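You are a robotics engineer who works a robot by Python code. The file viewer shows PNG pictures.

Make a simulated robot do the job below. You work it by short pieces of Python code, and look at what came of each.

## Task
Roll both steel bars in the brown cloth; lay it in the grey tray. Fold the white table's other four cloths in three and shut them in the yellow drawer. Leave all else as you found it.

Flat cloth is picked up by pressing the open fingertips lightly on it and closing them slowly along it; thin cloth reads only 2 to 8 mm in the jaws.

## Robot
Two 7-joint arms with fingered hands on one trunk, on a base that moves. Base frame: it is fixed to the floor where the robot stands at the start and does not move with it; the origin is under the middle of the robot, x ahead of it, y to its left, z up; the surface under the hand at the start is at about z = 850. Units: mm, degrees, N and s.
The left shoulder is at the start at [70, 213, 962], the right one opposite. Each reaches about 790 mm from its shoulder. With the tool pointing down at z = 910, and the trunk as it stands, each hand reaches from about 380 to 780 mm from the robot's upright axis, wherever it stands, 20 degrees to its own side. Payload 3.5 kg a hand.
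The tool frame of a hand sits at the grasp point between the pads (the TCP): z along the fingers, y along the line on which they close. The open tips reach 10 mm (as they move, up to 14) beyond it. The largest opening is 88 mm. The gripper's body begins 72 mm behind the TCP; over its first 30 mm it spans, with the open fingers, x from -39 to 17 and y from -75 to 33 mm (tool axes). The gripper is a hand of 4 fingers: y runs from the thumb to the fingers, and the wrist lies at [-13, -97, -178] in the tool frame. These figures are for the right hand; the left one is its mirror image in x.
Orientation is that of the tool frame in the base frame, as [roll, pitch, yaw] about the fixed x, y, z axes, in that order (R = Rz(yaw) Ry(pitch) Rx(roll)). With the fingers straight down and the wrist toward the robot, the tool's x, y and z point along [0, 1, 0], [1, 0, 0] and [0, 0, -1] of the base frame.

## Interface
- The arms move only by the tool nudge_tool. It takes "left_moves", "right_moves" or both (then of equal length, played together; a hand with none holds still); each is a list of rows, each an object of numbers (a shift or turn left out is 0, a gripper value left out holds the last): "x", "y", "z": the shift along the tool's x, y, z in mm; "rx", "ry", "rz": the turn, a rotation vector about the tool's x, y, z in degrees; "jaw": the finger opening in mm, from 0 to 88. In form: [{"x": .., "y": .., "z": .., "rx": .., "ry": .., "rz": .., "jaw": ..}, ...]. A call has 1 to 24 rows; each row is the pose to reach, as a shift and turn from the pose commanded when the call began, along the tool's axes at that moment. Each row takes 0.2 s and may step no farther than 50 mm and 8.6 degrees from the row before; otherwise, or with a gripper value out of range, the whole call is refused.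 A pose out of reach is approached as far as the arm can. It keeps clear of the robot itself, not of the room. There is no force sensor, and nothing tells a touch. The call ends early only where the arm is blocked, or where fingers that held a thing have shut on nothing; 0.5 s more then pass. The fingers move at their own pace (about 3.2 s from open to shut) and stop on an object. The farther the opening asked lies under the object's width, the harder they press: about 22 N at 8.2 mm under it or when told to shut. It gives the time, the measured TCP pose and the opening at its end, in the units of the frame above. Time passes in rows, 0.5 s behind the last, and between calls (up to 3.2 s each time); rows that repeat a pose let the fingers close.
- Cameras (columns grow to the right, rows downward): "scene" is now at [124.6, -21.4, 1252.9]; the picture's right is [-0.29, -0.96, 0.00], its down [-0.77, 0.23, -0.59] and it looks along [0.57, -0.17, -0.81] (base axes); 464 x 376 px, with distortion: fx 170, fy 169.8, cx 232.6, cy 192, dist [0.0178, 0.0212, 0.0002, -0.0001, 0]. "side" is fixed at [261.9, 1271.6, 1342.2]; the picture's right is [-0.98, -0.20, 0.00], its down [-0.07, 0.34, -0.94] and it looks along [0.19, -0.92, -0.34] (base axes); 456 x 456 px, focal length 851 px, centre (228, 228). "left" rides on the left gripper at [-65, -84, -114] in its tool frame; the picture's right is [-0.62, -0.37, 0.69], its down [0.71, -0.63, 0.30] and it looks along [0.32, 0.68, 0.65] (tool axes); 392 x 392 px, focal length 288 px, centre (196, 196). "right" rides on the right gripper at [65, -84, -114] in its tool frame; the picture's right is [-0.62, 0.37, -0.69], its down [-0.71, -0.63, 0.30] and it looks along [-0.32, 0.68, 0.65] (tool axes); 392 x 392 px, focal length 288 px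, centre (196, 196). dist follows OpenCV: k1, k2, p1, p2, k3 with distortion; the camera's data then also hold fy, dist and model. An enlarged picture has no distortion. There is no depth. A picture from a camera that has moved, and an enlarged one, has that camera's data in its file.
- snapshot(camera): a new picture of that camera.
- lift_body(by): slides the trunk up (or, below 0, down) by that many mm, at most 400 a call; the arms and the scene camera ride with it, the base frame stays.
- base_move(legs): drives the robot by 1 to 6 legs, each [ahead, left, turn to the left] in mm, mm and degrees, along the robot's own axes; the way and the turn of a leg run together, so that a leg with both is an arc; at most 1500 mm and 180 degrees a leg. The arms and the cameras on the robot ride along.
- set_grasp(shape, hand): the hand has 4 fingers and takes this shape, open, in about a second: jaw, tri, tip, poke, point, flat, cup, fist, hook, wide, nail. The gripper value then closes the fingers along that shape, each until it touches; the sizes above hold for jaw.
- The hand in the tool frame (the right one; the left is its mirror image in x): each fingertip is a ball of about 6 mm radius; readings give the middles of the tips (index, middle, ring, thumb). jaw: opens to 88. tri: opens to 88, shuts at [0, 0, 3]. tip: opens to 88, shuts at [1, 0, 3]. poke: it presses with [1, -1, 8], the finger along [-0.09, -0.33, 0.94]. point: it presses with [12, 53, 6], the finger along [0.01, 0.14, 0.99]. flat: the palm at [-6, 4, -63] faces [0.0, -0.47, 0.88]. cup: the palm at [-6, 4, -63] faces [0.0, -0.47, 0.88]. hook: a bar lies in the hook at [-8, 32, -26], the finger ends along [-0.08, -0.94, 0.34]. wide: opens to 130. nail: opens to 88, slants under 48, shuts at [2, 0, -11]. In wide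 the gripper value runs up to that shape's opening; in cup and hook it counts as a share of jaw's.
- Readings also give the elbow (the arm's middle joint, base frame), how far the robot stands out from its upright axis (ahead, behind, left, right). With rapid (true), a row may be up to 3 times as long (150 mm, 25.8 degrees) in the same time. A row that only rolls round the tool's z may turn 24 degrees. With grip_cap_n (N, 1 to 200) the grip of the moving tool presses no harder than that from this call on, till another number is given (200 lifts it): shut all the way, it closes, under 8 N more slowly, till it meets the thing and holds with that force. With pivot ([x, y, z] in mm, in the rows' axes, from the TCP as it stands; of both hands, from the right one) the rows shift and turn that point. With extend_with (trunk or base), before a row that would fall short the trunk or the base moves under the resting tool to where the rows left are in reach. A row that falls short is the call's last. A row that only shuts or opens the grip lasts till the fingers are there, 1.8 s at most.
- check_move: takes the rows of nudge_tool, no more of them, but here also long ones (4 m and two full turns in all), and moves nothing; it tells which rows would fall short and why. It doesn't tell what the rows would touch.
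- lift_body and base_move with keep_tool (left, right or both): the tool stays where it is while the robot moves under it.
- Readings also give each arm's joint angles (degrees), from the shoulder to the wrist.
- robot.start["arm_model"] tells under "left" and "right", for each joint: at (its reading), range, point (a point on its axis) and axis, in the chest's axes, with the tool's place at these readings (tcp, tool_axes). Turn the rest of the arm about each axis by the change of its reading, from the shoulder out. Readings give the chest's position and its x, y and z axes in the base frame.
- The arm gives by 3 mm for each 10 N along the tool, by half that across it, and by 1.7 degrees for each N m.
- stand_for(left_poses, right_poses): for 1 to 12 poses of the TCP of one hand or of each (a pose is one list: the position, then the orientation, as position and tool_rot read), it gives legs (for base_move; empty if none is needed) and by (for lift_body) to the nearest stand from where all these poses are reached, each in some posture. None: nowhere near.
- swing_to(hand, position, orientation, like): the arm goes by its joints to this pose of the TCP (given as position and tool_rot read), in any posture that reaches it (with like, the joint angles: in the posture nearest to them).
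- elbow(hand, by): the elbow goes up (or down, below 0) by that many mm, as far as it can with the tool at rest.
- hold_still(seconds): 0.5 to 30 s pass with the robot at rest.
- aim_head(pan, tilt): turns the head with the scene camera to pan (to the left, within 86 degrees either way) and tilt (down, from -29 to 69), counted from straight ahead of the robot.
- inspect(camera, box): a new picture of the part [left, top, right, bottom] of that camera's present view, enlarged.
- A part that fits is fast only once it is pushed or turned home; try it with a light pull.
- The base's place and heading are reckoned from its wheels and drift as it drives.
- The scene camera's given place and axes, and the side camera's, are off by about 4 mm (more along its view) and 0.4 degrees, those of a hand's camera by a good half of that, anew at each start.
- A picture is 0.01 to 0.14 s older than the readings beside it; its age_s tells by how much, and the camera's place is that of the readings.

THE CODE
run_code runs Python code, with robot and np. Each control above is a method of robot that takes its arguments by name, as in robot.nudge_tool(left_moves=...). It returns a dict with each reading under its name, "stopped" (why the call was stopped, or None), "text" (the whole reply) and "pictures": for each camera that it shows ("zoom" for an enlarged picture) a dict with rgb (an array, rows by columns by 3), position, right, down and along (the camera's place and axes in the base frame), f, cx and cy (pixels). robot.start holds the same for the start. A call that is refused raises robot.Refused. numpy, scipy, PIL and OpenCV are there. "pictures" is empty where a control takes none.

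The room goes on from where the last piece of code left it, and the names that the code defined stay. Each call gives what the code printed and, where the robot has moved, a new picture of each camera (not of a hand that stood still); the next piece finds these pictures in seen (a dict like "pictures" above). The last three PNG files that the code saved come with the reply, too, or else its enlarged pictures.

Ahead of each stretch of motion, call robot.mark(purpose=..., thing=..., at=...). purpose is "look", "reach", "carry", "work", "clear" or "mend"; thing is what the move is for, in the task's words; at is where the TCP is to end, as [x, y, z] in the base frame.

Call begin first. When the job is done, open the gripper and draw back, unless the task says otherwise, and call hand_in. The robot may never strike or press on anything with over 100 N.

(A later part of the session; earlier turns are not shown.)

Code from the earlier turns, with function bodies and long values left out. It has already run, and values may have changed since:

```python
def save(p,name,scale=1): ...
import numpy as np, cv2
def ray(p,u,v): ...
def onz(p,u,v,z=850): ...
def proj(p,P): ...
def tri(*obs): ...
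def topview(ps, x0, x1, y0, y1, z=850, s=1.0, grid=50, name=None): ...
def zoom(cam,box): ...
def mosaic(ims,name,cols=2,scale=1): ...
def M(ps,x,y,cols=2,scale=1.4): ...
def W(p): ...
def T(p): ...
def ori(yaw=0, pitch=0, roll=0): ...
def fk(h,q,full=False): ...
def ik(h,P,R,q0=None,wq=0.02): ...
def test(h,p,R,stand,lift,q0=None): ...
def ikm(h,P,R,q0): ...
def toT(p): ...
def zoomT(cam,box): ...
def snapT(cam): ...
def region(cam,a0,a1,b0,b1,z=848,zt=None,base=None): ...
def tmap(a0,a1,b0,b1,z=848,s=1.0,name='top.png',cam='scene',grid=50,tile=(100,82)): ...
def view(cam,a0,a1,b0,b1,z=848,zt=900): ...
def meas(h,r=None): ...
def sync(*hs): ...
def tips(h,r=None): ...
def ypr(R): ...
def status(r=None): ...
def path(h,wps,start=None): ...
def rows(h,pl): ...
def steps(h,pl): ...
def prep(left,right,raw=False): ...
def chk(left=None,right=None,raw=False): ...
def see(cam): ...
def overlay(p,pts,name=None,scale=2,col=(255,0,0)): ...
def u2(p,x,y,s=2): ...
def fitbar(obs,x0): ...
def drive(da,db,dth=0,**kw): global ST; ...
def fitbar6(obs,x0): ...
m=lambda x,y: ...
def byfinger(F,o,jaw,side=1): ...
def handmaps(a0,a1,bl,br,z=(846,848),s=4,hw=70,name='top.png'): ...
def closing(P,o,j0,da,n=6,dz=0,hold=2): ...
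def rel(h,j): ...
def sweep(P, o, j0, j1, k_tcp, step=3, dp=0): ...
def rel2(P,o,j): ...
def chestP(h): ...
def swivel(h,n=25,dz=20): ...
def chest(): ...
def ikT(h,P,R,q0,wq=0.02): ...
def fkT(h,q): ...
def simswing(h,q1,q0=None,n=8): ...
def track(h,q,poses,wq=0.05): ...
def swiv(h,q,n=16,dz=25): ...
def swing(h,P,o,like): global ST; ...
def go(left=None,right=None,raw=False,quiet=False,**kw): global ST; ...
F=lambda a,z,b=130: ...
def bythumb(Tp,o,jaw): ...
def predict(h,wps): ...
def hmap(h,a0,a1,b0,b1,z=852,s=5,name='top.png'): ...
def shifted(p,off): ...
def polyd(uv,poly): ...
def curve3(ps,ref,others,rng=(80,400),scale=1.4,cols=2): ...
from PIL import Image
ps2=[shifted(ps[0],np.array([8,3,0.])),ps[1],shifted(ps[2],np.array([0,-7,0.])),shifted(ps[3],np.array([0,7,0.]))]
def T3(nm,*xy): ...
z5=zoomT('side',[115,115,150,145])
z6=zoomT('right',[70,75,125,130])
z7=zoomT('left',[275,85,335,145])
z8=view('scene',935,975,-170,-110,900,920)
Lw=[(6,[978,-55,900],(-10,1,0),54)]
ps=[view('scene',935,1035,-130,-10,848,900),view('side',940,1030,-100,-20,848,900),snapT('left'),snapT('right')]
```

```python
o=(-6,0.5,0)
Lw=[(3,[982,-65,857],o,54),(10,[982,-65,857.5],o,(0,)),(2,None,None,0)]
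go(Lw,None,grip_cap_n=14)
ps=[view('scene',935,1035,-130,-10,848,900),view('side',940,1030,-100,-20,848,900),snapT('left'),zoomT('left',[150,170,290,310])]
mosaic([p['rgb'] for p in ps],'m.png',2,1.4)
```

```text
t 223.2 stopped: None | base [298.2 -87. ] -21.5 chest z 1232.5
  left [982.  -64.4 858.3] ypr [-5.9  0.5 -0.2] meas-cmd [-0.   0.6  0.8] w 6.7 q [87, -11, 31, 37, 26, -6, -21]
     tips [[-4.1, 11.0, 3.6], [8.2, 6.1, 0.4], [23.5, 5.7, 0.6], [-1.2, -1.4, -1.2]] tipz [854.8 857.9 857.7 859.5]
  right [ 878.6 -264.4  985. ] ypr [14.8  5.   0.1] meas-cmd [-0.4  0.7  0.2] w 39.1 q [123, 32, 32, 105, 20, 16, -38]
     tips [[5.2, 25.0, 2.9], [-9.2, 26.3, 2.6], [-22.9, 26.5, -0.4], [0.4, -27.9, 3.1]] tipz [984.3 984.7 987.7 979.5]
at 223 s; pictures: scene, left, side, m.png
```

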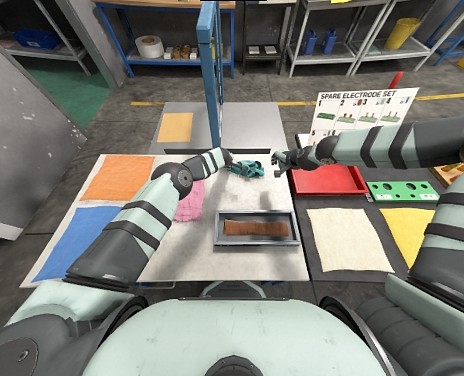

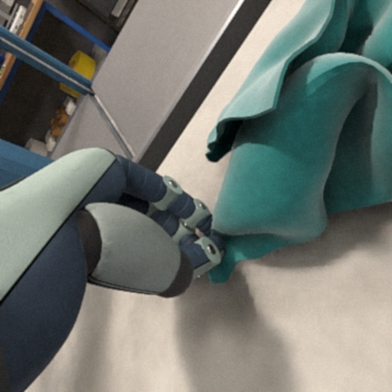

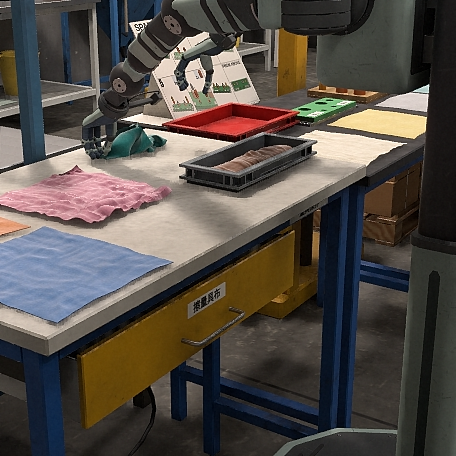

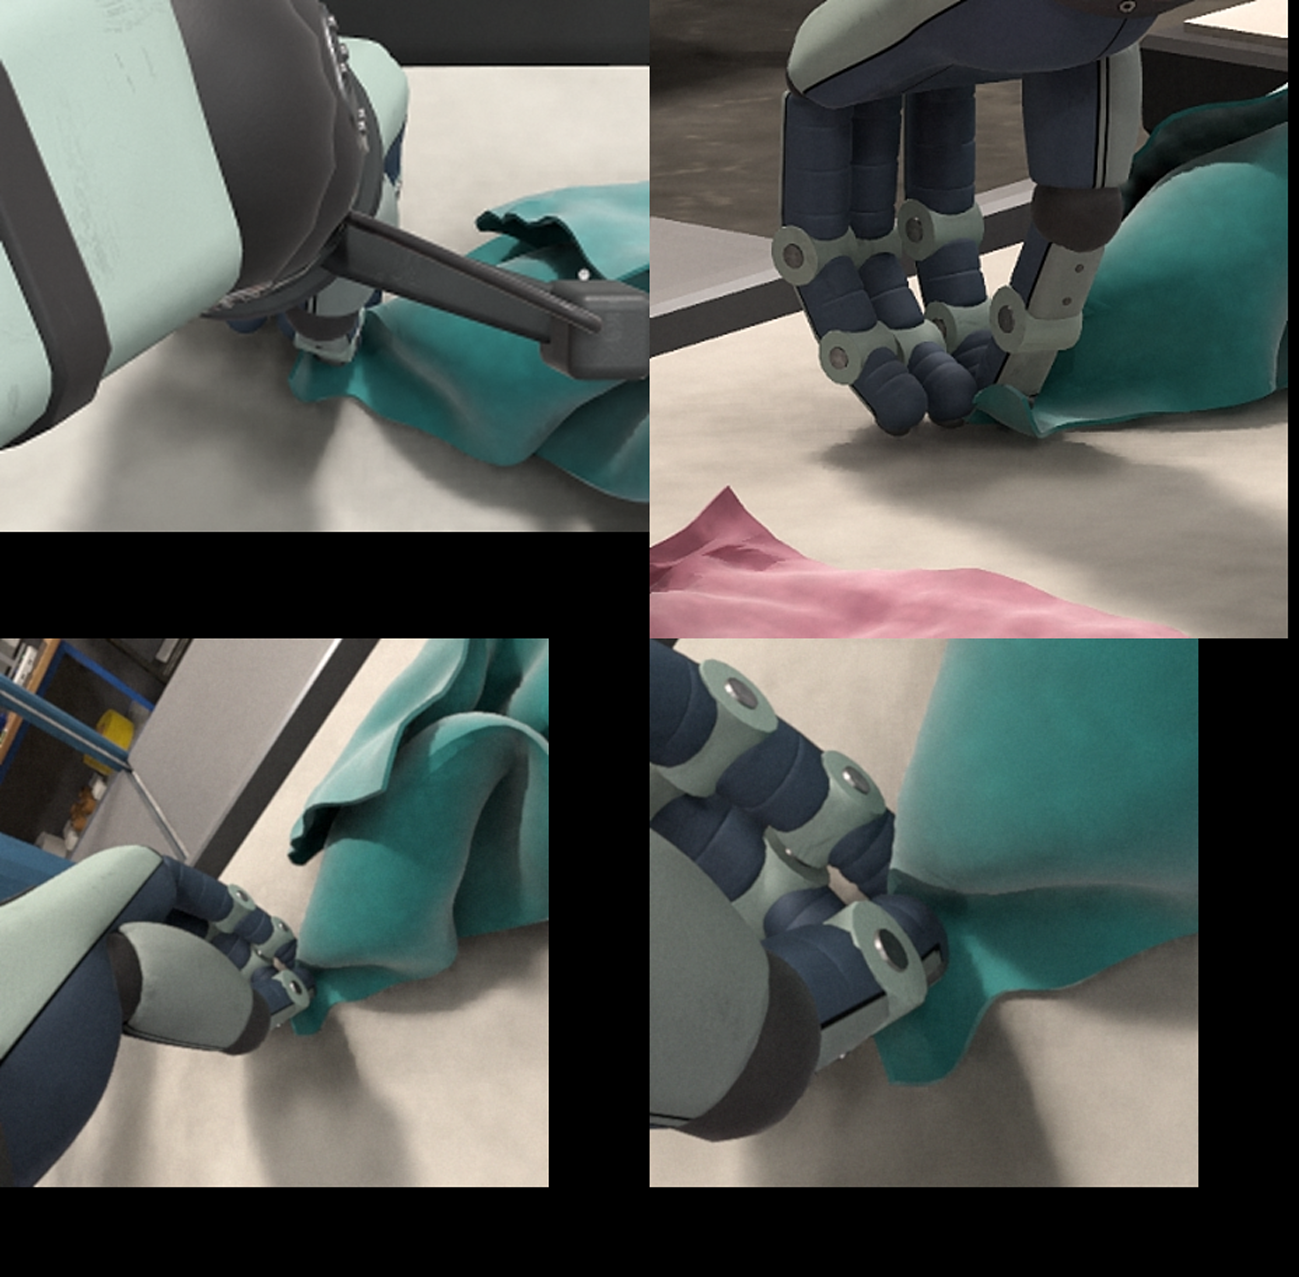

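```python
robot.mark(purpose="work",thing="teal cloth",at=W([930,-40,960]).tolist())
Lw=[(3,[980,-64,875],o,0),(6,[935,-45,960],o,0)]
go(Lw,None)
ps=[view('scene',880,1060,-260,-10,848,960),view('side',880,1040,-240,-20,848,960),snapT('left'),snapT('right')]
mosaic([p['rgb'] for p in ps],'m.png',2,1.4)
```

```text
t 225.6 stopped: None | base [298.1 -87.1] -21.5 chest z 1232.5
  left [933.7 -43.8 960.2] ypr [-5.8  0.5 -0.2] meas-cmd [-1.3  1.2  0.2] w 4.2 q [111, 1, 40, 76, 34, 4, -15]
     tips [[-4.9, 10.4, 4.1], [9.3, 3.7, 1.1], [23.3, 3.2, -0.2], [-0.5, -0.3, 0.0]] tipz [956.2 959.1 960.3 960.2]
  right [ 878.9 -264.3  984.9] ypr [14.8  5.   0.1] meas-cmd [-0.1  0.7  0.1] w 39.1 q [123, 32, 32, 105, 20, 16, -38]
     tips [[5.2, 25.0, 2.9], [-9.2, 26.3, 2.6], [-22.9, 26.5, -0.4], [0.4, -27.9, 3.1]] tipz [984.2 984.6 987.6 979.4]
at 226 s; pictures: scene, left, side, m.png
```

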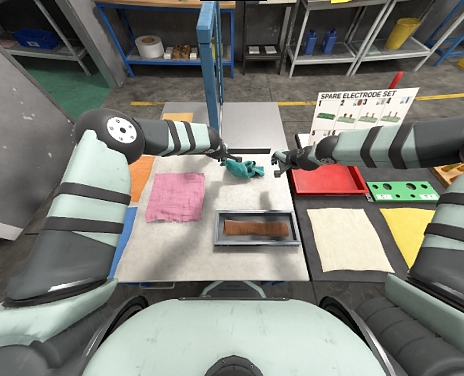

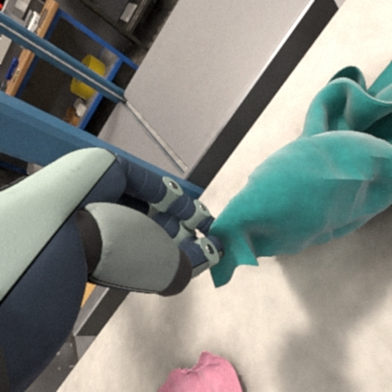

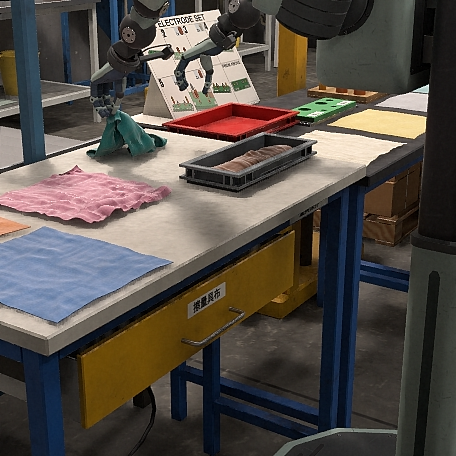

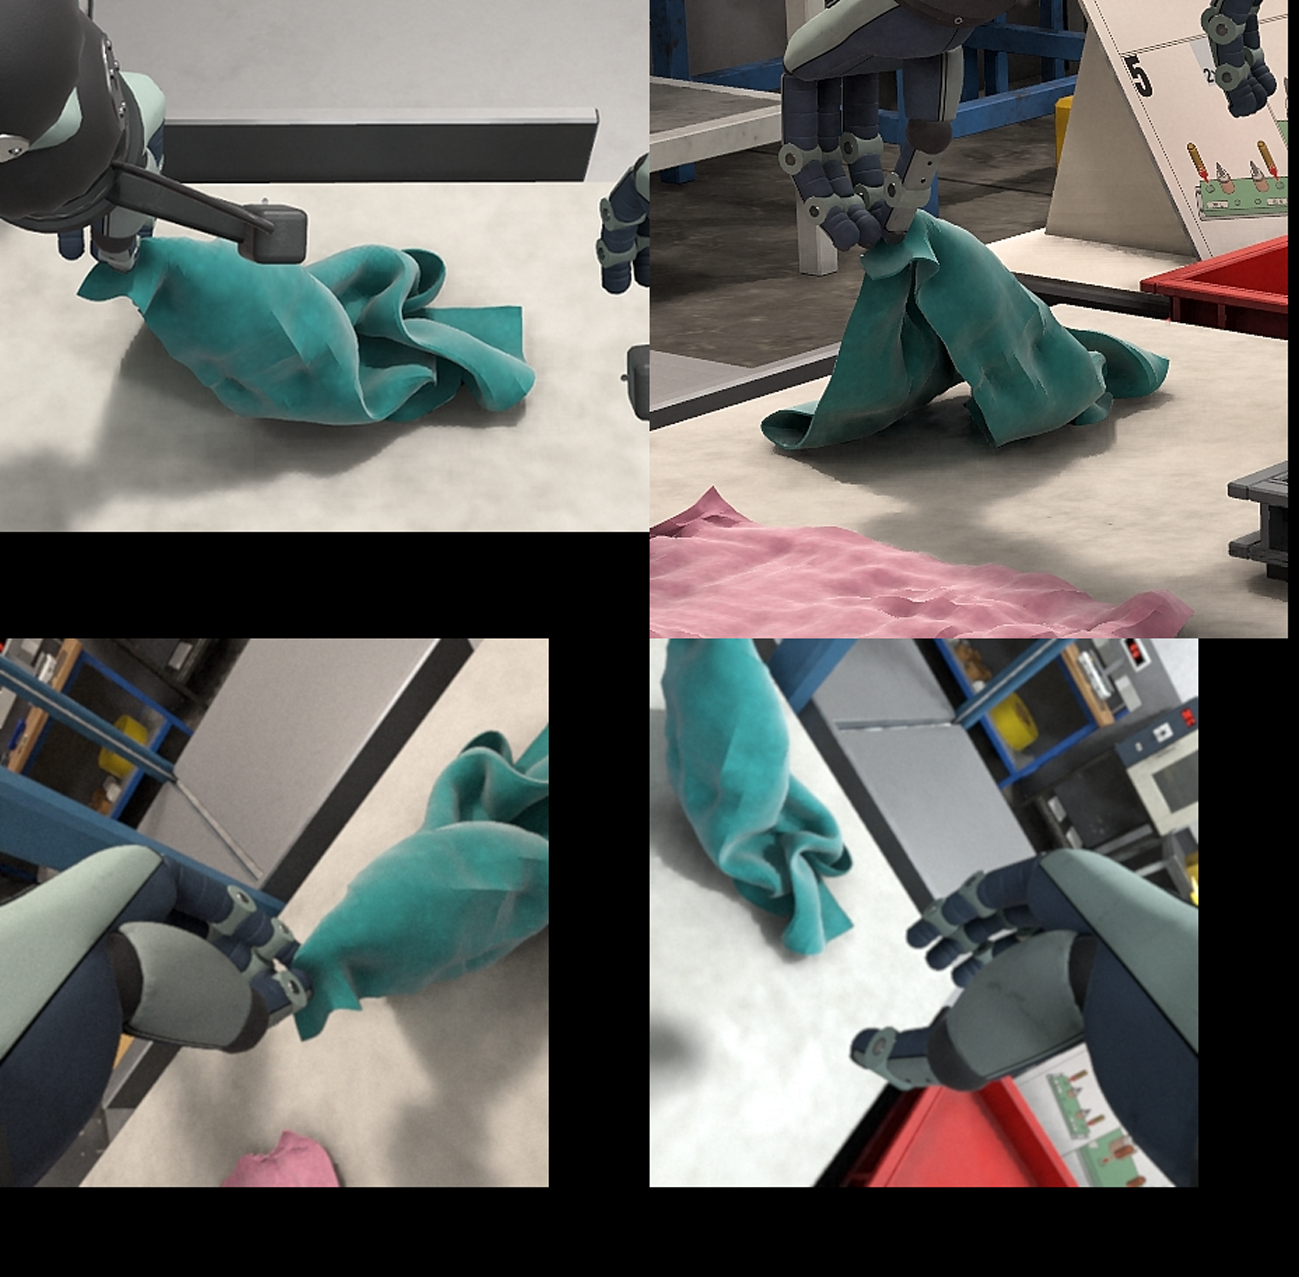

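```python
Lw=[(5,[925,-50,1050],o,0)]
go(Lw,None)
ps=[view('scene',880,1060,-260,-10,848,1000),view('side',880,1040,-240,-20,848,1050),snapT('left'),snapT('right')]
mosaic([p['rgb'] for p in ps],'m.png',2,1.4)
```

```text
t 227.5 stopped: None | base [298.2 -87. ] -21.5 chest z 1232.5
  left [ 924.2  -49.2 1050.6] ypr [-5.7  0.4 -0.2] meas-cmd [-0.8  0.8  0.6] w 4.2 q [123, 3, 43, 81, 39, -3, -13]
     tips [[-4.9, 10.4, 4.1], [9.3, 3.7, 1.1], [23.3, 3.2, -0.2], [-0.5, -0.3, 0.0]] tipz [1046.6 1049.5 1050.7 1050.6]
  right [ 879.1 -264.3  984.8] ypr [14.8  4.9  0.1] meas-cmd [0.1 0.8 0. ] w 39.1 q [123, 32, 32, 105, 20, 16, -38]
     tips [[5.2, 25.0, 2.9], [-9.2, 26.3, 2.6], [-22.9, 26.5, -0.4], [0.4, -27.9, 3.1]] tipz [984.1 984.4 987.4 979.3]
at 228 s; pictures: scene, left, side, m.png
```

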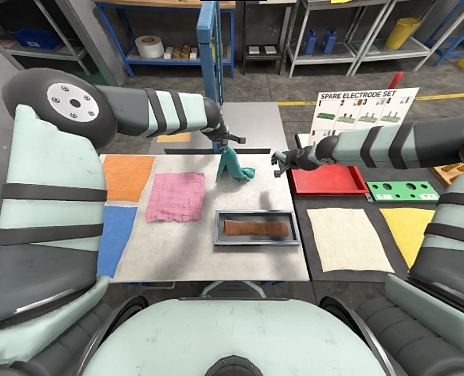

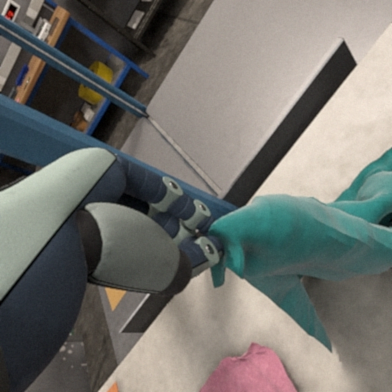

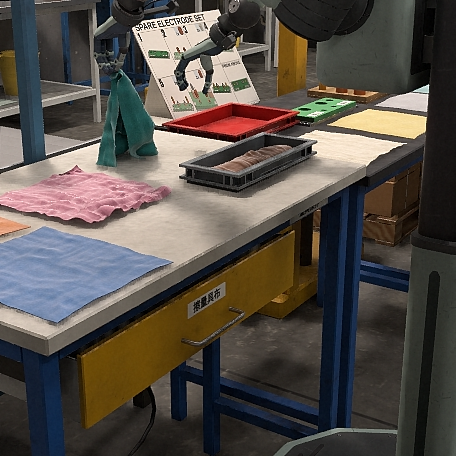

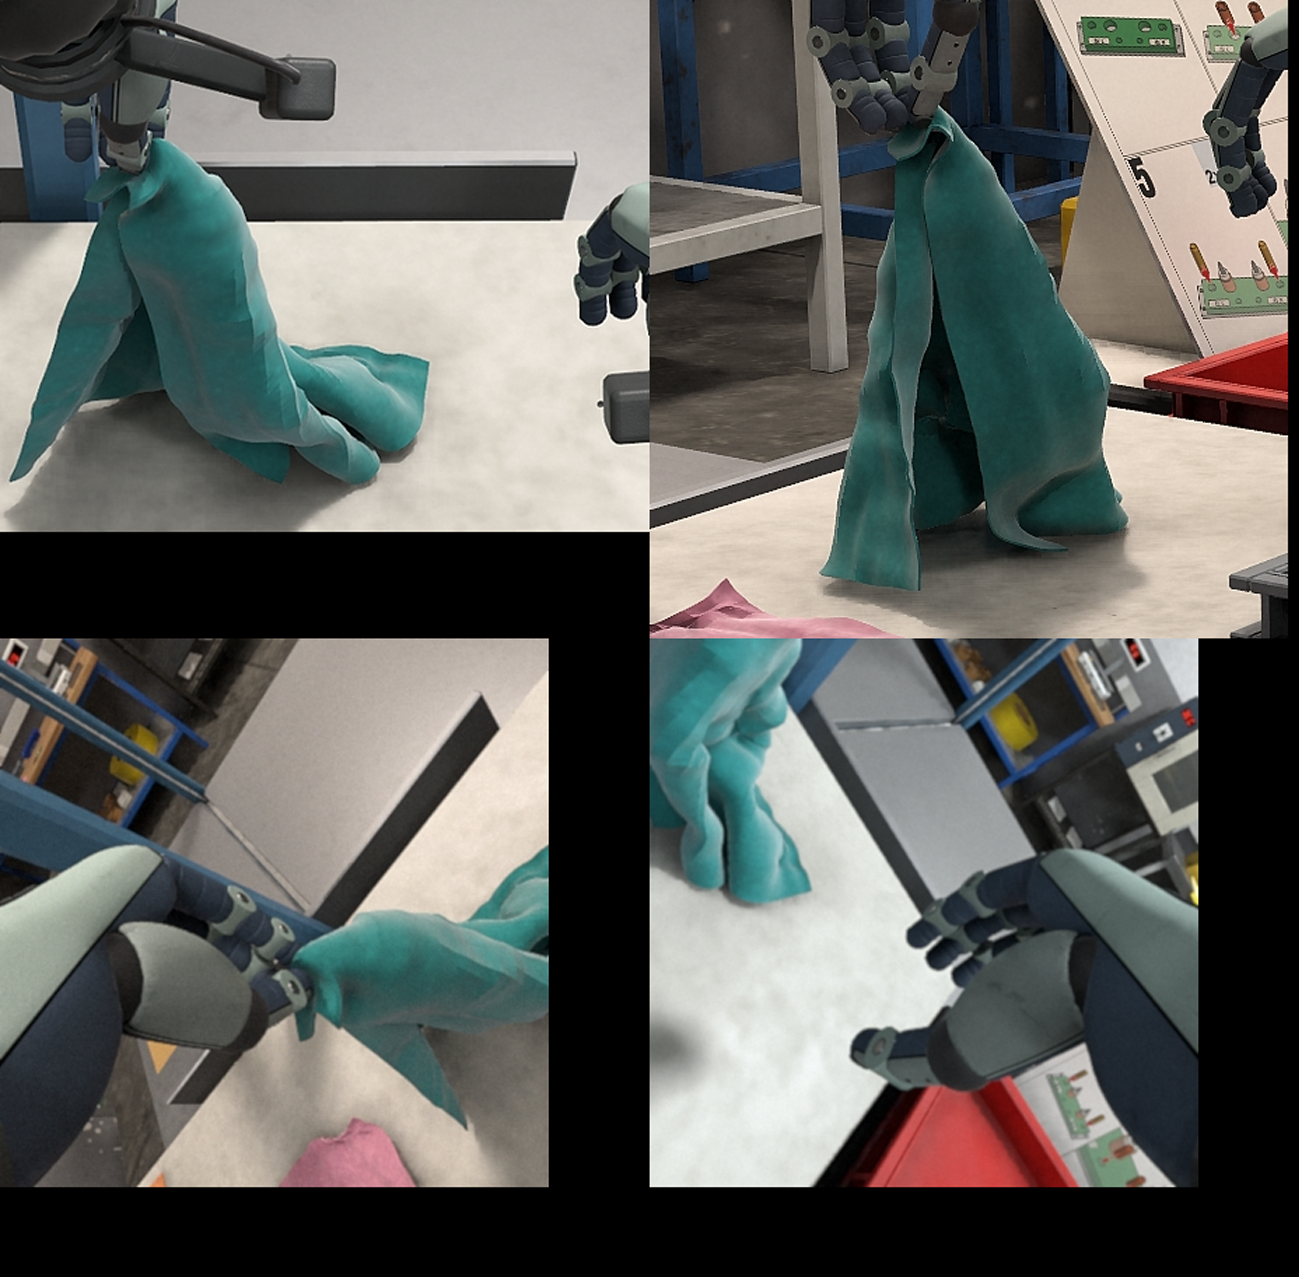

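```python
ps2=[shifted(ps[0],np.array([8,3,0.])),ps[1],shifted(ps[2],np.array([0,-7,0.])),shifted(ps[3],np.array([0,7,0.]))]
T3('T5',(281,483),(1067,549))
T3('T2',(10,482),(919,590),(467,1128))
T3('hem bend',(205,438),(987,515))
T3('bulge',(305,445),(1100,455))
T3('lobe1',(362,484),(1125,525),(707,890))
T3('T4',(429,361),(811,889))
for xy in ((281,483),(291,447),(240,465),(362,484),(395,451),(429,361)):
    p,u,v=M(ps2,*xy); print(xy,np.round(onz(p,u,v,853),0))
zs=[view('scene',880,980,-190,-80,848,900),view('side',890,960,-170,-90,848,900),zoomT('right',[0,60,140,200]),zoomT('left',[250,180,392,360])]
mosaic([p['rgb'] for p in zs],'m.png',2,1.4)
```

```text
T5 (array([ 907.9, -117. ,  849.3]), [0.3, 0.3])
T2 (array([893.5,   3.6, 861.6]), [14.2, 2.6, 12.4])
hem bend (array([920.1, -78.5, 871.3]), [0.8, 0.8])
bulge (array([ 898. , -127.6,  892.1]), [1.5, 1.5])
lobe1 (array([ 912.4, -162.8,  848. ]), [5.8, 1.6, 5.0])
T4 (array([ 981.4, -195.9,  855.8]), [0.1, 0.1])
(281, 483) [ 905. -117.  853.]
(291, 447) [ 927. -122.  853.]
(240, 465) [916. -96. 853.]
(362, 484) [ 904. -158.  853.]
(395, 451) [ 925. -175.  853.]
(429, 361) [ 984. -196.  853.]
at 229 s; pictures: m.png
```

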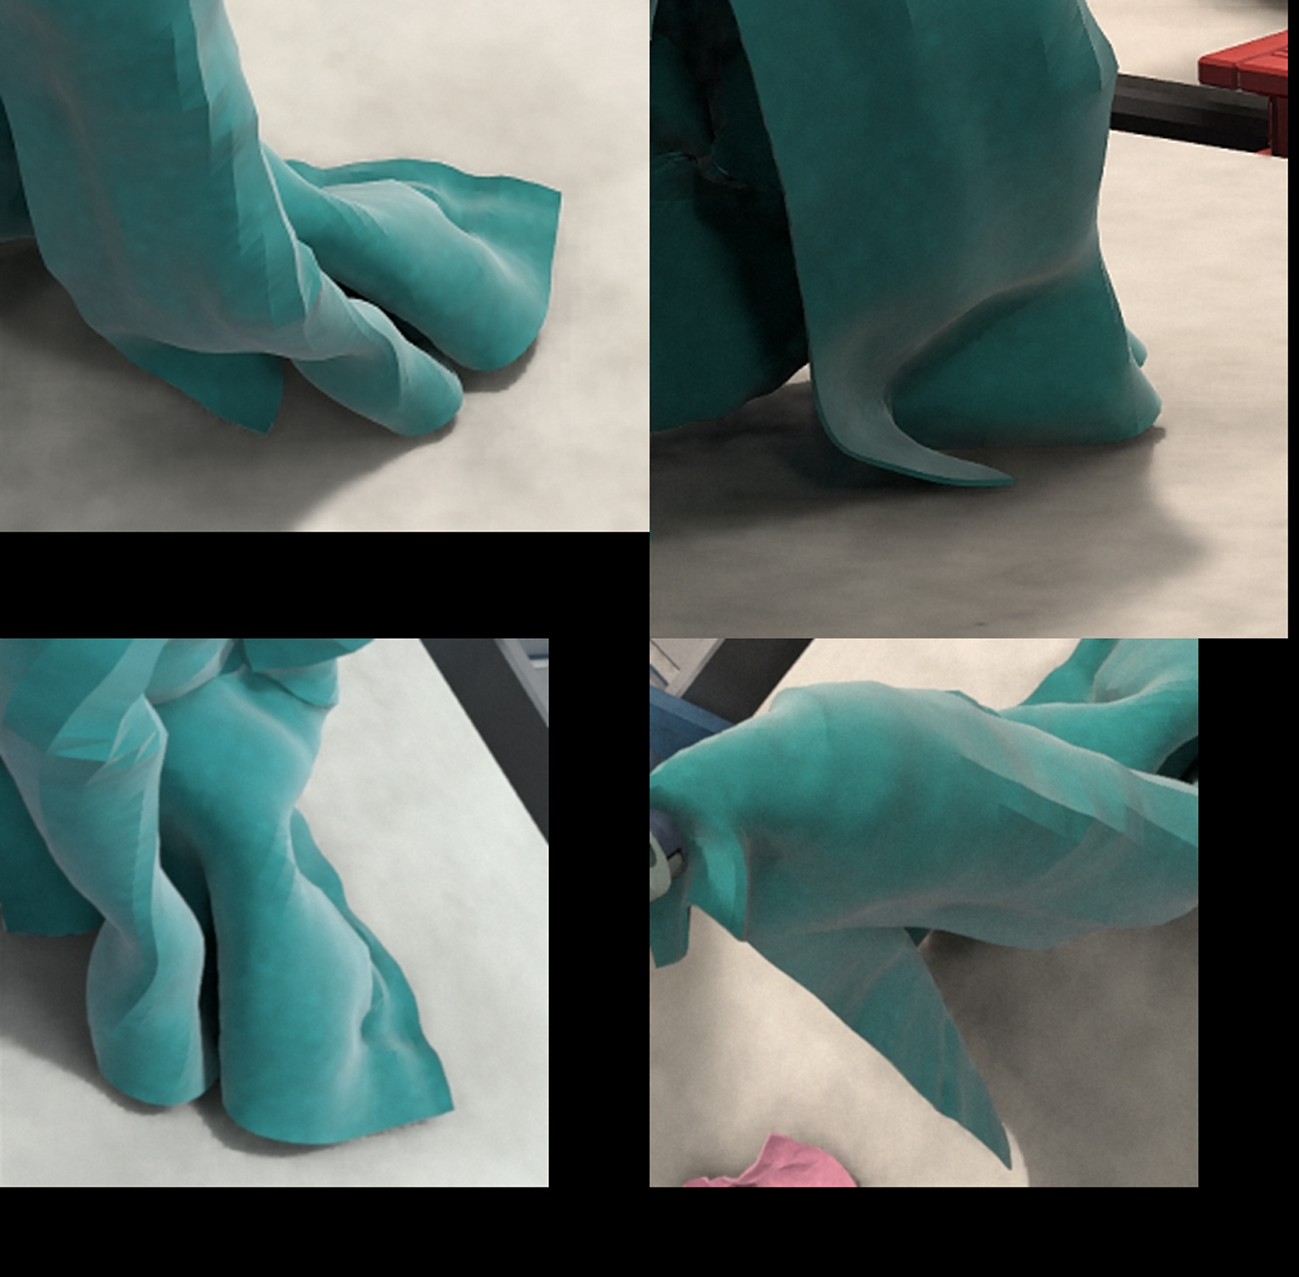

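```python
Lw=[(5,[915,-70,1150],(10,0.5,0),0),(11,[890,-80,1215],(85,0,0),0)]
predict('left',Lw)
r=chk(Lw,None)
for y in (70,85,100,110):
    predict('left',[(5,[915,-70,1150],(10,0.5,0),0),(16,[890,-80,1215],(y,0,0),0)])
for y in (-50,-65,-80):
    predict('right',[(18,[860,-100,1000],(y,0,55),30)])
print(np.round(ori(-65,0,55),2))
```

```text
left end q [137. -21.  39.  54.  82. -47.  45.] maxerr 78.0 max q6 -6
left rows 16 max step [25.   6.8]
left hand would fall short: row 8, 9, 10, 11, 12, 13, 14, 15, 16 (row 8: the arm would meet the robot's body; short by 3.0 mm and 3.0 degrees; no clear posture reaches the last pose from here; it does with the base 0.0 mm ahead and -200.0 to the left; with extend_with the robot looks for a place from which the rows are in reach)
left fingertips at the last pose, as now bent (base frame): [[807.0, -393.0, 1211.0], [792.0, -392.0, 1214.0], [779.0, -387.0, 1215.0], [798.0, -400.0, 1215.0]]
left end q [136. -21.  41.  53.  82. -40.  32.] maxerr 57.5 max q6 -6
left end q [137. -21.  39.  54.  82. -47.  45.] maxerr 78.0 max q6 -6
left end q [137. -21.  36.  55.  82. -55.  57.] maxerr 95.8 max q6 -6
left end q [ 122.  -21.    3.   24.  -37. -113.  163.] maxerr 93.7 max q6 -6
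right end q [ 97.   6.  64. 104.  82.  60.  87.] maxerr 0.1 max q6 63
right end q [110. -18.  45.  96.  82.  33. 117.] maxerr 0.1 max q6 54
right end q [111. -21.  46.  89.  82.  19. 119.] maxerr 22.2 max q6 51
[[ 0.52  0.42  0.74]
 [ 0.24 -0.91  0.35]
 [ 0.82  0.   -0.57]]
at 229 s; pictures: scene, side
```

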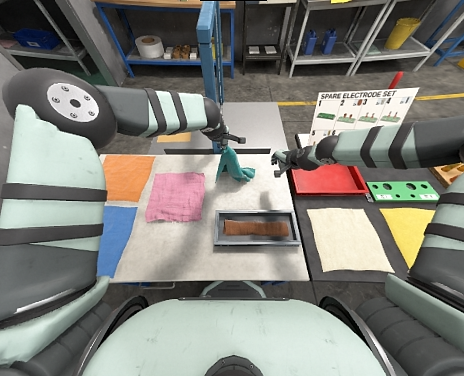

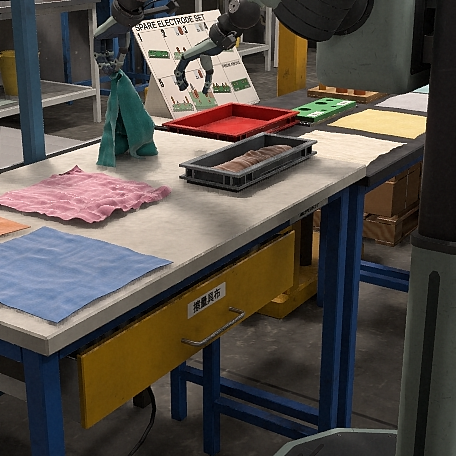

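```python
import io,contextlib,re
def pe(h,wps):
    f=io.StringIO()
    with contextlib.redirect_stdout(f): predict(h,wps)
    s=f.getvalue(); return float(re.search(r'maxerr ([\d.]+)',s).group(1)), s.strip()
for a in (760,860):
  for b in (-50,0,50,100):
    yl=None
    for y in (50,65,80,95,110,125):
        e,s=pe('left',[(4,[915,-50,1150],(0,0.5,0),0),(18,[a+20,b,1225],(y,0,0),0)])
        if e<2: yl=y
        else: break
    out=[]
    for rl in (40,55,70):
        yr=None
        for y in (-35,-50,-60,-70,-80):
            e,s=pe('right',[(18,[a,b,995],(y,0,rl),30)])
            if e<2: yr=y
            else: break
        out.append(yr)
    print(a,b,'left',yl,'right',out)
```

```text
760 -50 left 50 right [-35, -35, -50]
760 0 left 65 right [-35, -35, -50]
760 50 left 80 right [-35, None, -50]
760 100 left 95 right [None, None, -50]
860 -50 left None right [-60, -60, -80]
860 0 left 50 right [-50, -50, -70]
860 50 left 65 right [-35, -50, -70]
860 100 left 65 right [-50, -60, -60]
at 229 s; pictures: none, as the robot has not moved
```

```python
for a,b in ((830,0),(860,0),(830,50),(860,50),(860,-50)):
  res=[]
  for pt,rl in ((-15,0),(-30,0),(-30,-15),(-15,-20)):
    yl=None
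    for y in (65,80,95,110,125):
        e,s=pe('left',[(4,[915,-50,1150],(0,0.5,0),0),(18,[a+20,b,1225],(y,pt,rl),0)])
        if e<2: yl=y
        else: break
    res.append(yl)
  print(a,b,res)
for a,b in ((830,0),(860,0),(830,50)):
  res=[]
  for pt,rl in ((0,60),(0,70),(0,80),(-20,60),(20,60)):
    yr=None
    for y in (-50,-60,-70,-80,-90):
        e,s=pe('right',[(22,[a,b,995],(y,pt,rl),30)])
        if e<2: yr=y
        else: break
    res.append(yr)
  print(a,b,res)
```

```text
830 0 [65, 125, 125, 95]
860 0 [None, 125, 125, 95]
830 50 [80, 125, 125, 110]
860 50 [80, 125, 125, 110]
860 -50 [None, 95, 110, 80]
830 0 [None, -70, -70, -60, -60]
860 0 [-50, -70, -80, -70, -60]
830 50 [None, -60, -70, -60, -50]
at 229 s; pictures: none, as the robot has not moved
```

```python
Lw=[(5,[915,-45,1150],(5,-3,0),0),(17,[885,0,1228],(100,-22,0),0)]
Rw=[(5,[850,-230,1000],(0,3,15),36),(17,[775,-85,1010],(-52,0,62),32)]
predict('left',Lw);predict('right',Rw)
r=chk(Lw,Rw)
if 'every row' in r['text']:
    robot.mark(purpose="work",thing="teal cloth",at=W([885,0,1228]).tolist())
    go(Lw,Rw)
    ps=[view('scene',820,950,-100,100,870,1230),view('side',820,950,-100,100,870,1150),snapT('left'),snapT('right')]
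    mosaic([p['rgb'] for p in ps],'m.png',2,1.4)
```

```text
left end q [137. -18.  -1.  49.   3. -92. 108.] maxerr 7.7 max q6 -7
right end q [118. -21.  44. 122.  82.  44. 136.] maxerr 23.5 max q6 60
left rows 22 max step [24.2  5.7]
right rows 22 max step [10.2  4.1]
left hand would fall short: row 13, 14, 15, 16, 17, 18, 19, 20, 21, 22 (row 13: the arm would meet the robot's body; short by 3.0 mm and 3.0 degrees; another posture of the arm reaches the last pose; with extend_with the robot looks for a place from which the rows are in reach)
left fingertips at the last pose, as now bent (base frame): [[829.0, -317.0, 1221.0], [814.0, -319.0, 1226.0], [801.0, -316.0, 1227.0], [823.0, -324.0, 1228.0]]
right fingertips at the last pose, as now bent (base frame): [[701.0, -386.0, 1014.0], [695.0, -388.0, 1001.0], [687.0, -391.0, 990.0], [684.0, -336.0, 1009.0]]
at 229 s; pictures: scene, side
```

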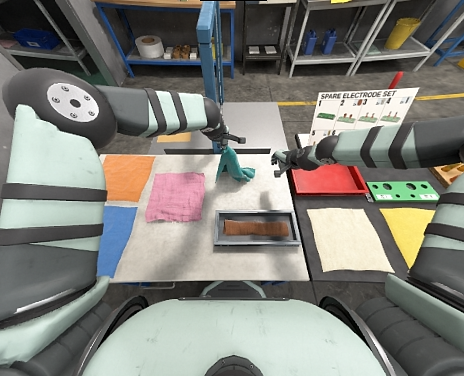

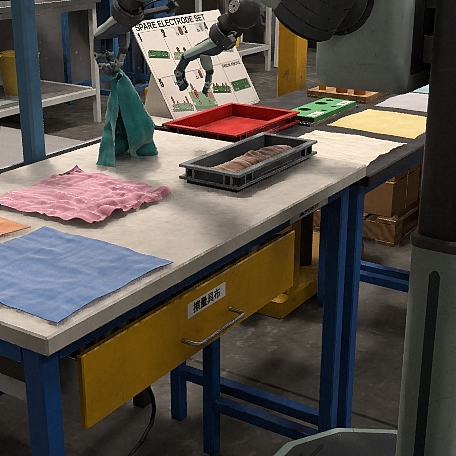

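```python
def ck(Lw,Rw,show=True):
    f=io.StringIO()
    with contextlib.redirect_stdout(f): r=chk(Lw,Rw)
    t=[l[:200] for l in r['text'].split('\n') if 'fingertips' not in l]
    if show: print('   ',t)
    return 'every row' in r['text']
for a,b,z,y,pt in ((885,50,1215,100,-22),(860,60,1215,100,-25),(885,90,1215,100,-22),(860,90,1200,100,-15),(880,50,1170,100,-22)):
    Lw=[(5,[915,-20,1140],(0,-5,0),0),(17,[a,b,z],(y,pt,0),0)]
    print(a,b,z,y,pt,pe('left',Lw)[1]); ck(Lw,None)
```

```text
885 50 1215 100 -22 left end q [127. -21.  -9.  39.  60. -96.  50.] maxerr 0.1 max q6 -7
    ["left hand would fall short: row 19, 20, 21, 22 (row 19: the arm would meet the robot's body; short by 4.0 mm and 5.0 degrees; another posture of the arm reaches the last pose; with extend_with the rob"]
860 60 1215 100 -25 left end q [133. -16.   5.  47.  78. -86.  37.] maxerr 0.1 max q6 -7
    ['every row is in reach']
885 90 1215 100 -22 left end q [127. -17.  -9.  41.  65. -94.  43.] maxerr 0.1 max q6 -7
    ['every row is in reach']
860 90 1200 100 -15 left end q [130. -20.  -3.  49.  76. -85.  36.] maxerr 0.1 max q6 -7
    ["left hand would fall short: row 22 (row 22: the arm would meet the robot's body; short by 7.0 mm and 6.0 degrees; the last pose is in reach with the trunk moved by -50.0 mm; with extend_with the robot"]
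880 50 1170 100 -22 left end q [125. -18.   4.  42.  75. -83.  43.] maxerr 0.1 max q6 -7
    ['every row is in reach']
at 229 s; pictures: scene, side
```

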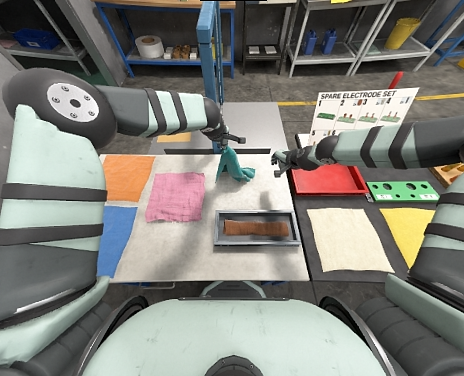

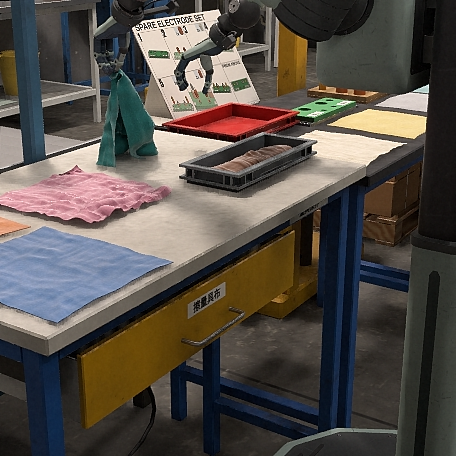

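```python
Lw=[(5,[910,-35,1160],(0,-6,0),0),(17,[865,55,1218],(100,-27,0),0)]
Rw=[(5,[850,-230,1000],(5,3,15),36),(17,[800,-60,1005],(-45,0,65),32)]
print(pe('left',Lw)[1],pe('right',Rw)[1])
if ck(Lw,Rw):
    robot.mark(purpose="work",thing="teal cloth",at=W([865,55,1218]).tolist())
    go(Lw,Rw)
    ps=[view('scene',820,950,-80,130,870,1230),view('side',820,950,-80,130,870,1130),snapT('left'),snapT('right')]
    mosaic([p['rgb'] for p in ps],'m.png',2,1.4)
```

```text
left end q [132. -16.   5.  45.  76. -88.  39.] maxerr 0.1 max q6 -8 right end q [ 74.  22.  80. 119.  32.  92.  24.] maxerr 0.2 max q6 92
    ['every row is in reach']
t 233.9 stopped: None | base [298.1 -87.1] -21.5 chest z 1231.9
  left [ 864.7   56.5 1218.5] ypr [ 1.001e+02 -2.690e+01  1.000e-01] meas-cmd [-0.3  1.5  0.5] w 4.2 q [137, -13, 10, 52, 68, -83, 49]
     tips [[-4.2, 10.5, 2.9], [9.3, 3.7, 1.1], [23.3, 3.2, -0.2], [0.9, 0.6, 0.2]] tipz [1211.2 1215.9 1217.3 1218.1]
  right [ 800.1  -58.7 1004.7] ypr [-45.2  -0.1  64.8] meas-cmd [ 0.1  1.3 -0.3] w 31.5 q [65, 20, 93, 118, 57, 95, 36]
     tips [[5.0, 22.5, 3.0], [-9.0, 21.6, 4.0], [-23.0, 23.3, 0.5], [-0.8, -22.7, 1.7]] tipz [1007.9  994.8  983.6 1003.3]
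at 234 s; pictures: scene, right, left, side, m.png
```

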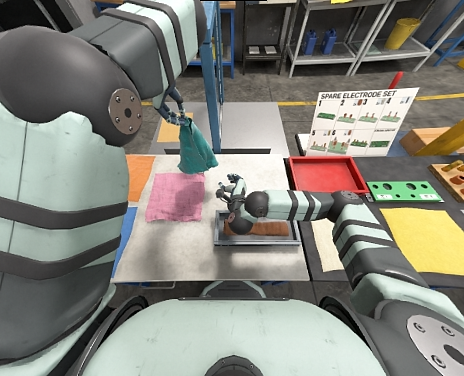

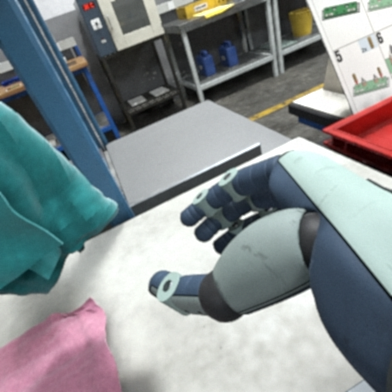

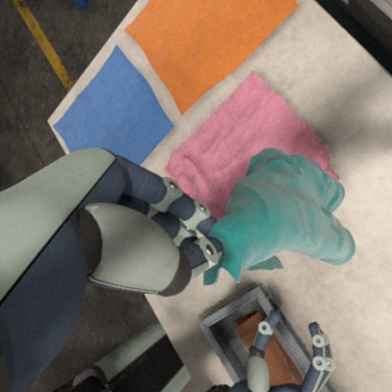

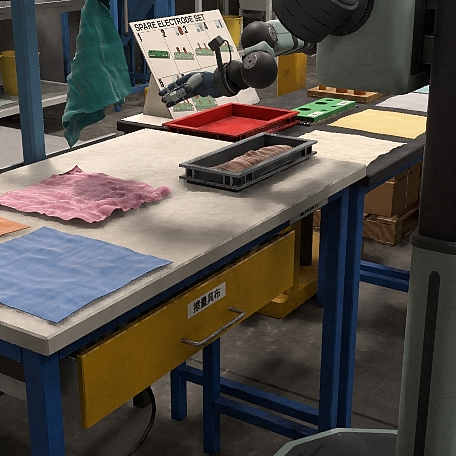

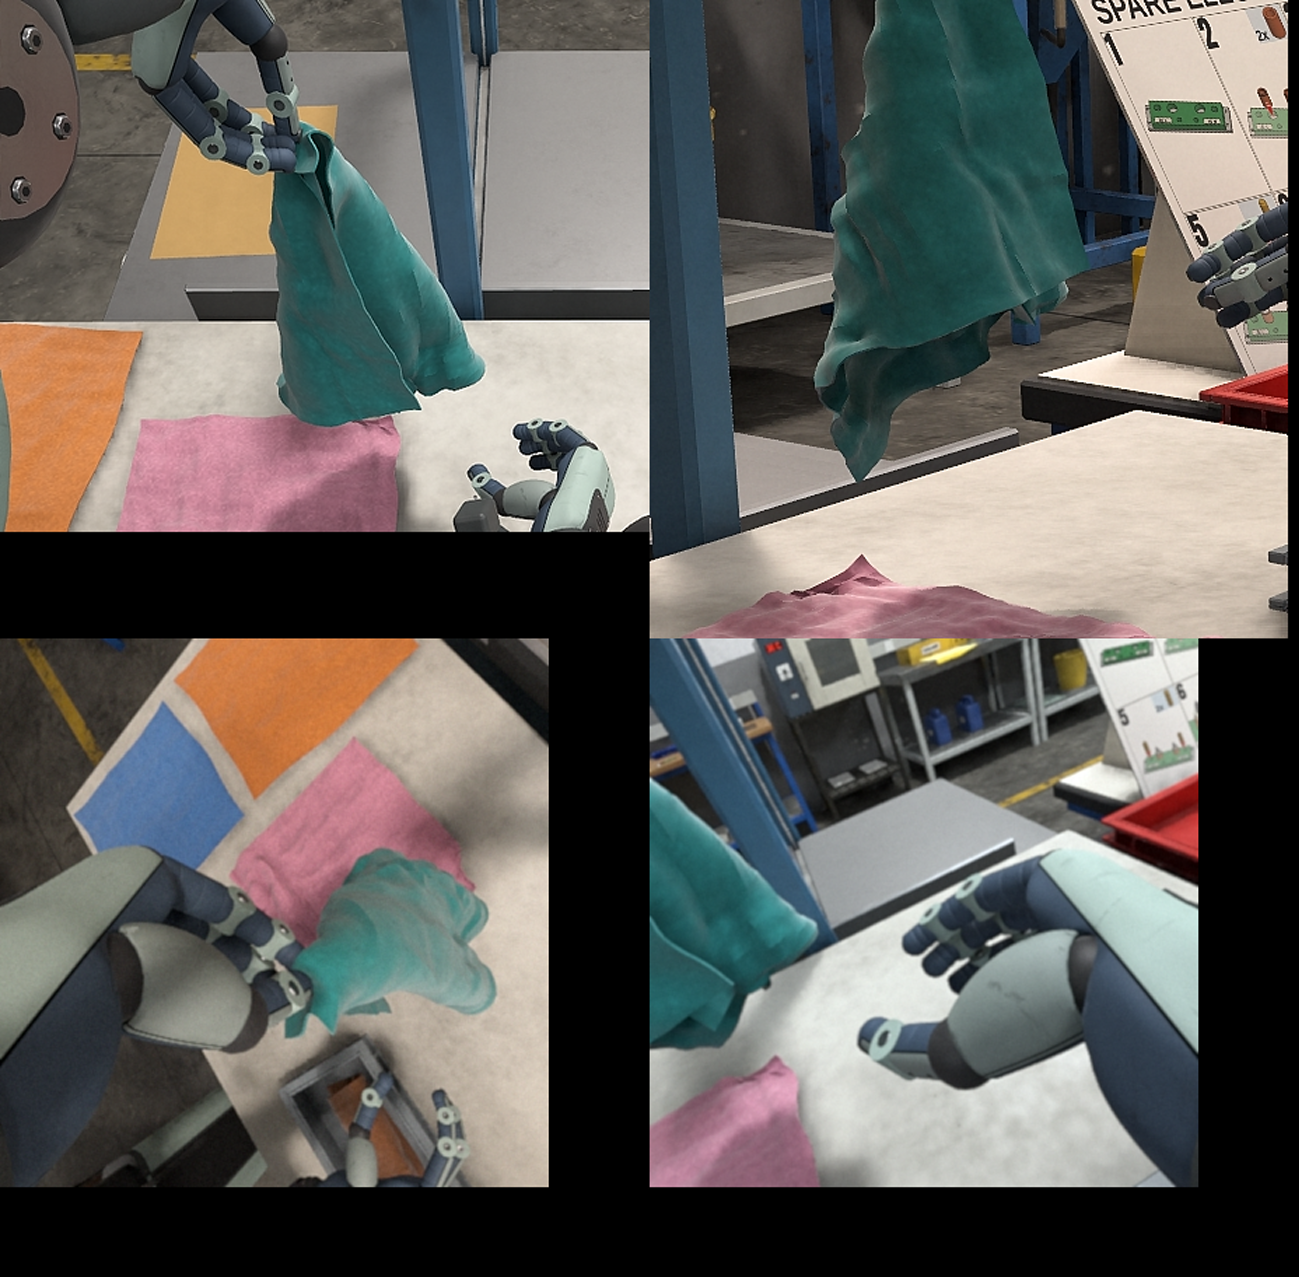

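```python
zs=[zoomT('scene',[178,135,222,178]),zoomT('side',[55,60,145,150]),zoomT('scene',[165,100,205,135]),zoomT('right',[0,170,135,305])]
ps=zs
mosaic([p['rgb'] for p in zs],'m.png',2,1.4)
z=zoomT('left',[190,190,330,330]);Image.fromarray(z['rgb']).resize((784,784),Image.LANCZOS).save('a.png');zl=z
```

```text
at 239 s; pictures: m.png, a.png
```

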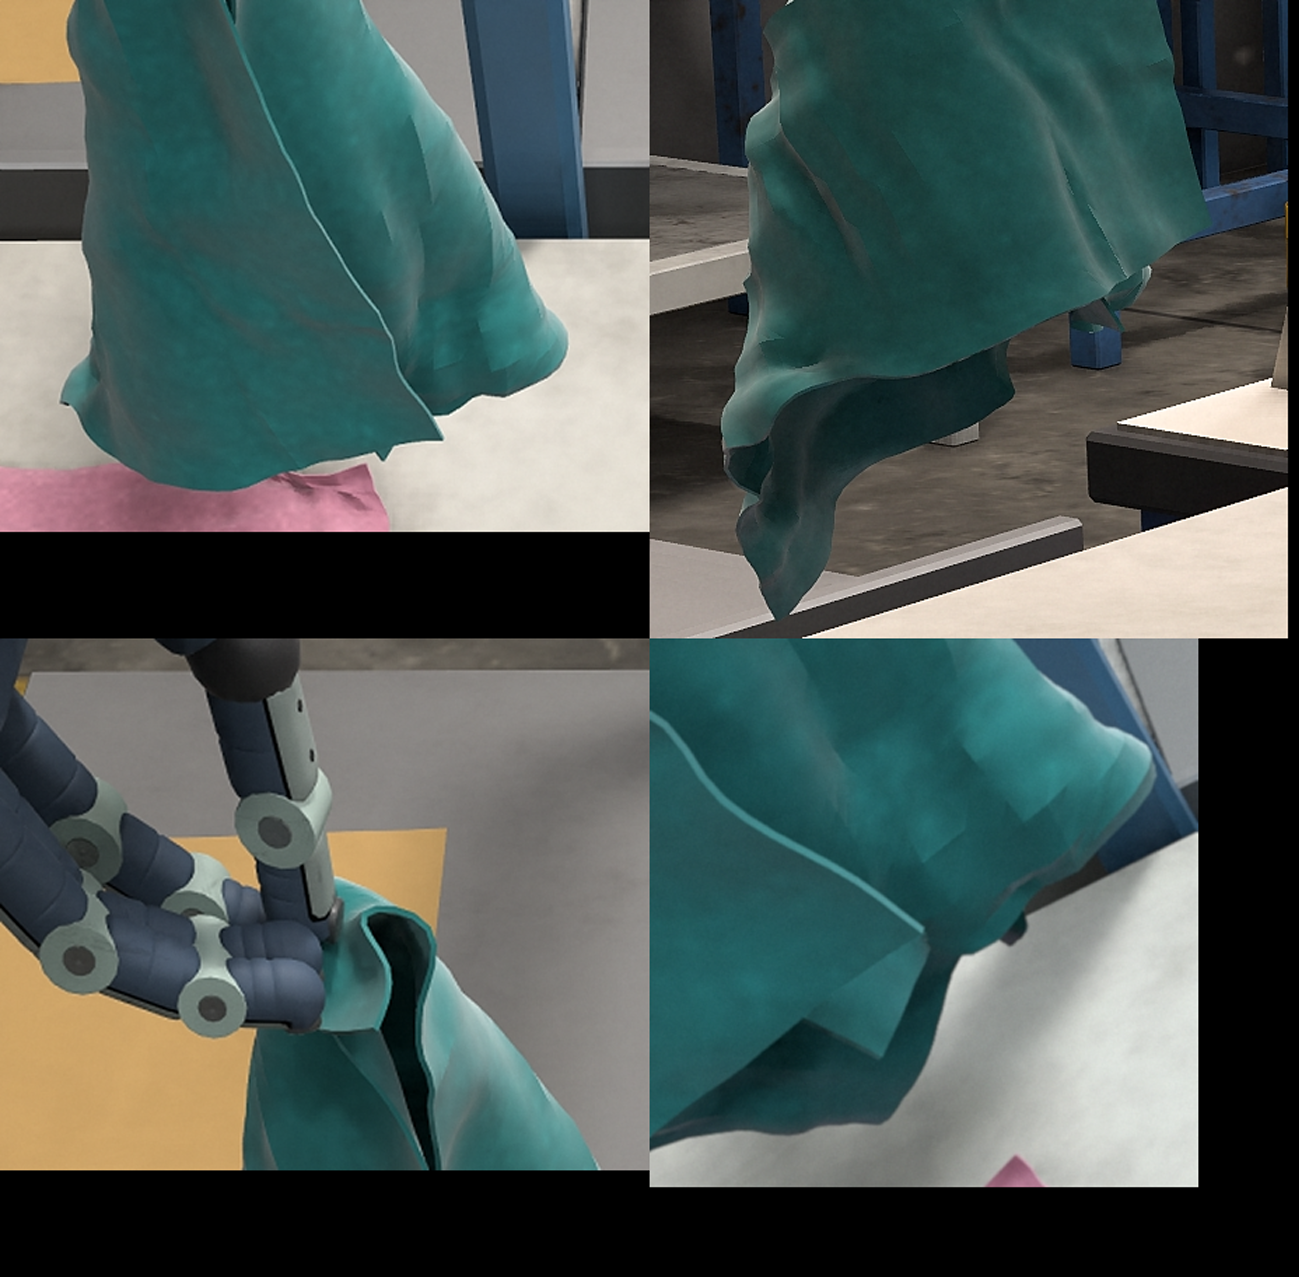

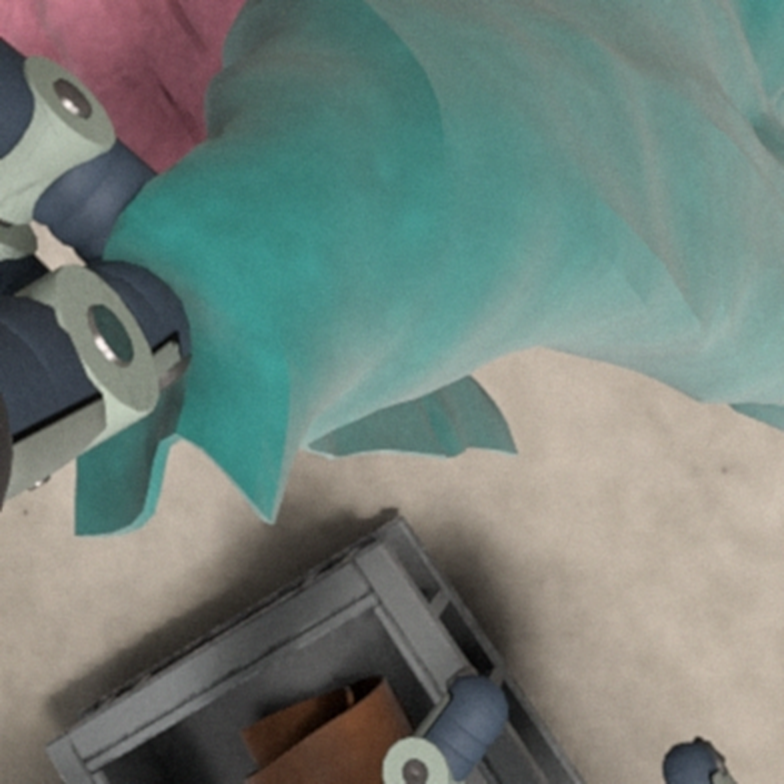

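```python
ps2=[shifted(zs[0],np.array([8,3,0.])),zs[1],shifted(zs[2],np.array([8,3,0.])),shifted(zs[3],np.array([0,4,0.]))]
T3('T2',(443,439),(1211,230),(881,1058))
T3('T2 sr',(443,439),(881,1058))
T3('T2 hem up',(397,362),(1190,148),(928,942))
T3('T2 hem up2',(308,210),(708,780))
T3('T2 bottom hem',(385,443),(1130,275),(805,1020))
T3('T5',(386,460),(1015,395),(893,1120))
T3('bulge',(567,340),(1150,272),(1152,765))
T3('kink',(432,417),(1008,345),(960,955))
T3('bottom-left',(230,491),(880,376))
```

```text
T2 (array([ 828.8,    7.3, 1018.6]), [8.8, 4.9, 12.7])
T2 sr (array([849.1,  14.3, 995.4]), [9.4, 9.4])
T2 hem up (array([ 838. ,    6.8, 1035.6]), [14.8, 8.9, 21.2])
T2 hem up2 (array([953.9,  59.7, 999. ]), [0.9, 0.9])
T2 bottom hem (array([ 843.9,   24.4, 1009.1]), [1.3, 3.3, 3.8])
T5 (array([870.8,  35.2, 969.1]), [4.4, 10.9, 9.4])
bulge (array([889.7, -32.2, 997.7]), [5.6, 2.1, 4.5])
kink (array([887.9,  17.8, 978.2]), [6.1, 10.8, 4.8])
bottom-left (array([865.2,  86.7, 982.4]), [16.5, 16.5])
at 239 s; pictures: none, as the robot has not moved
```

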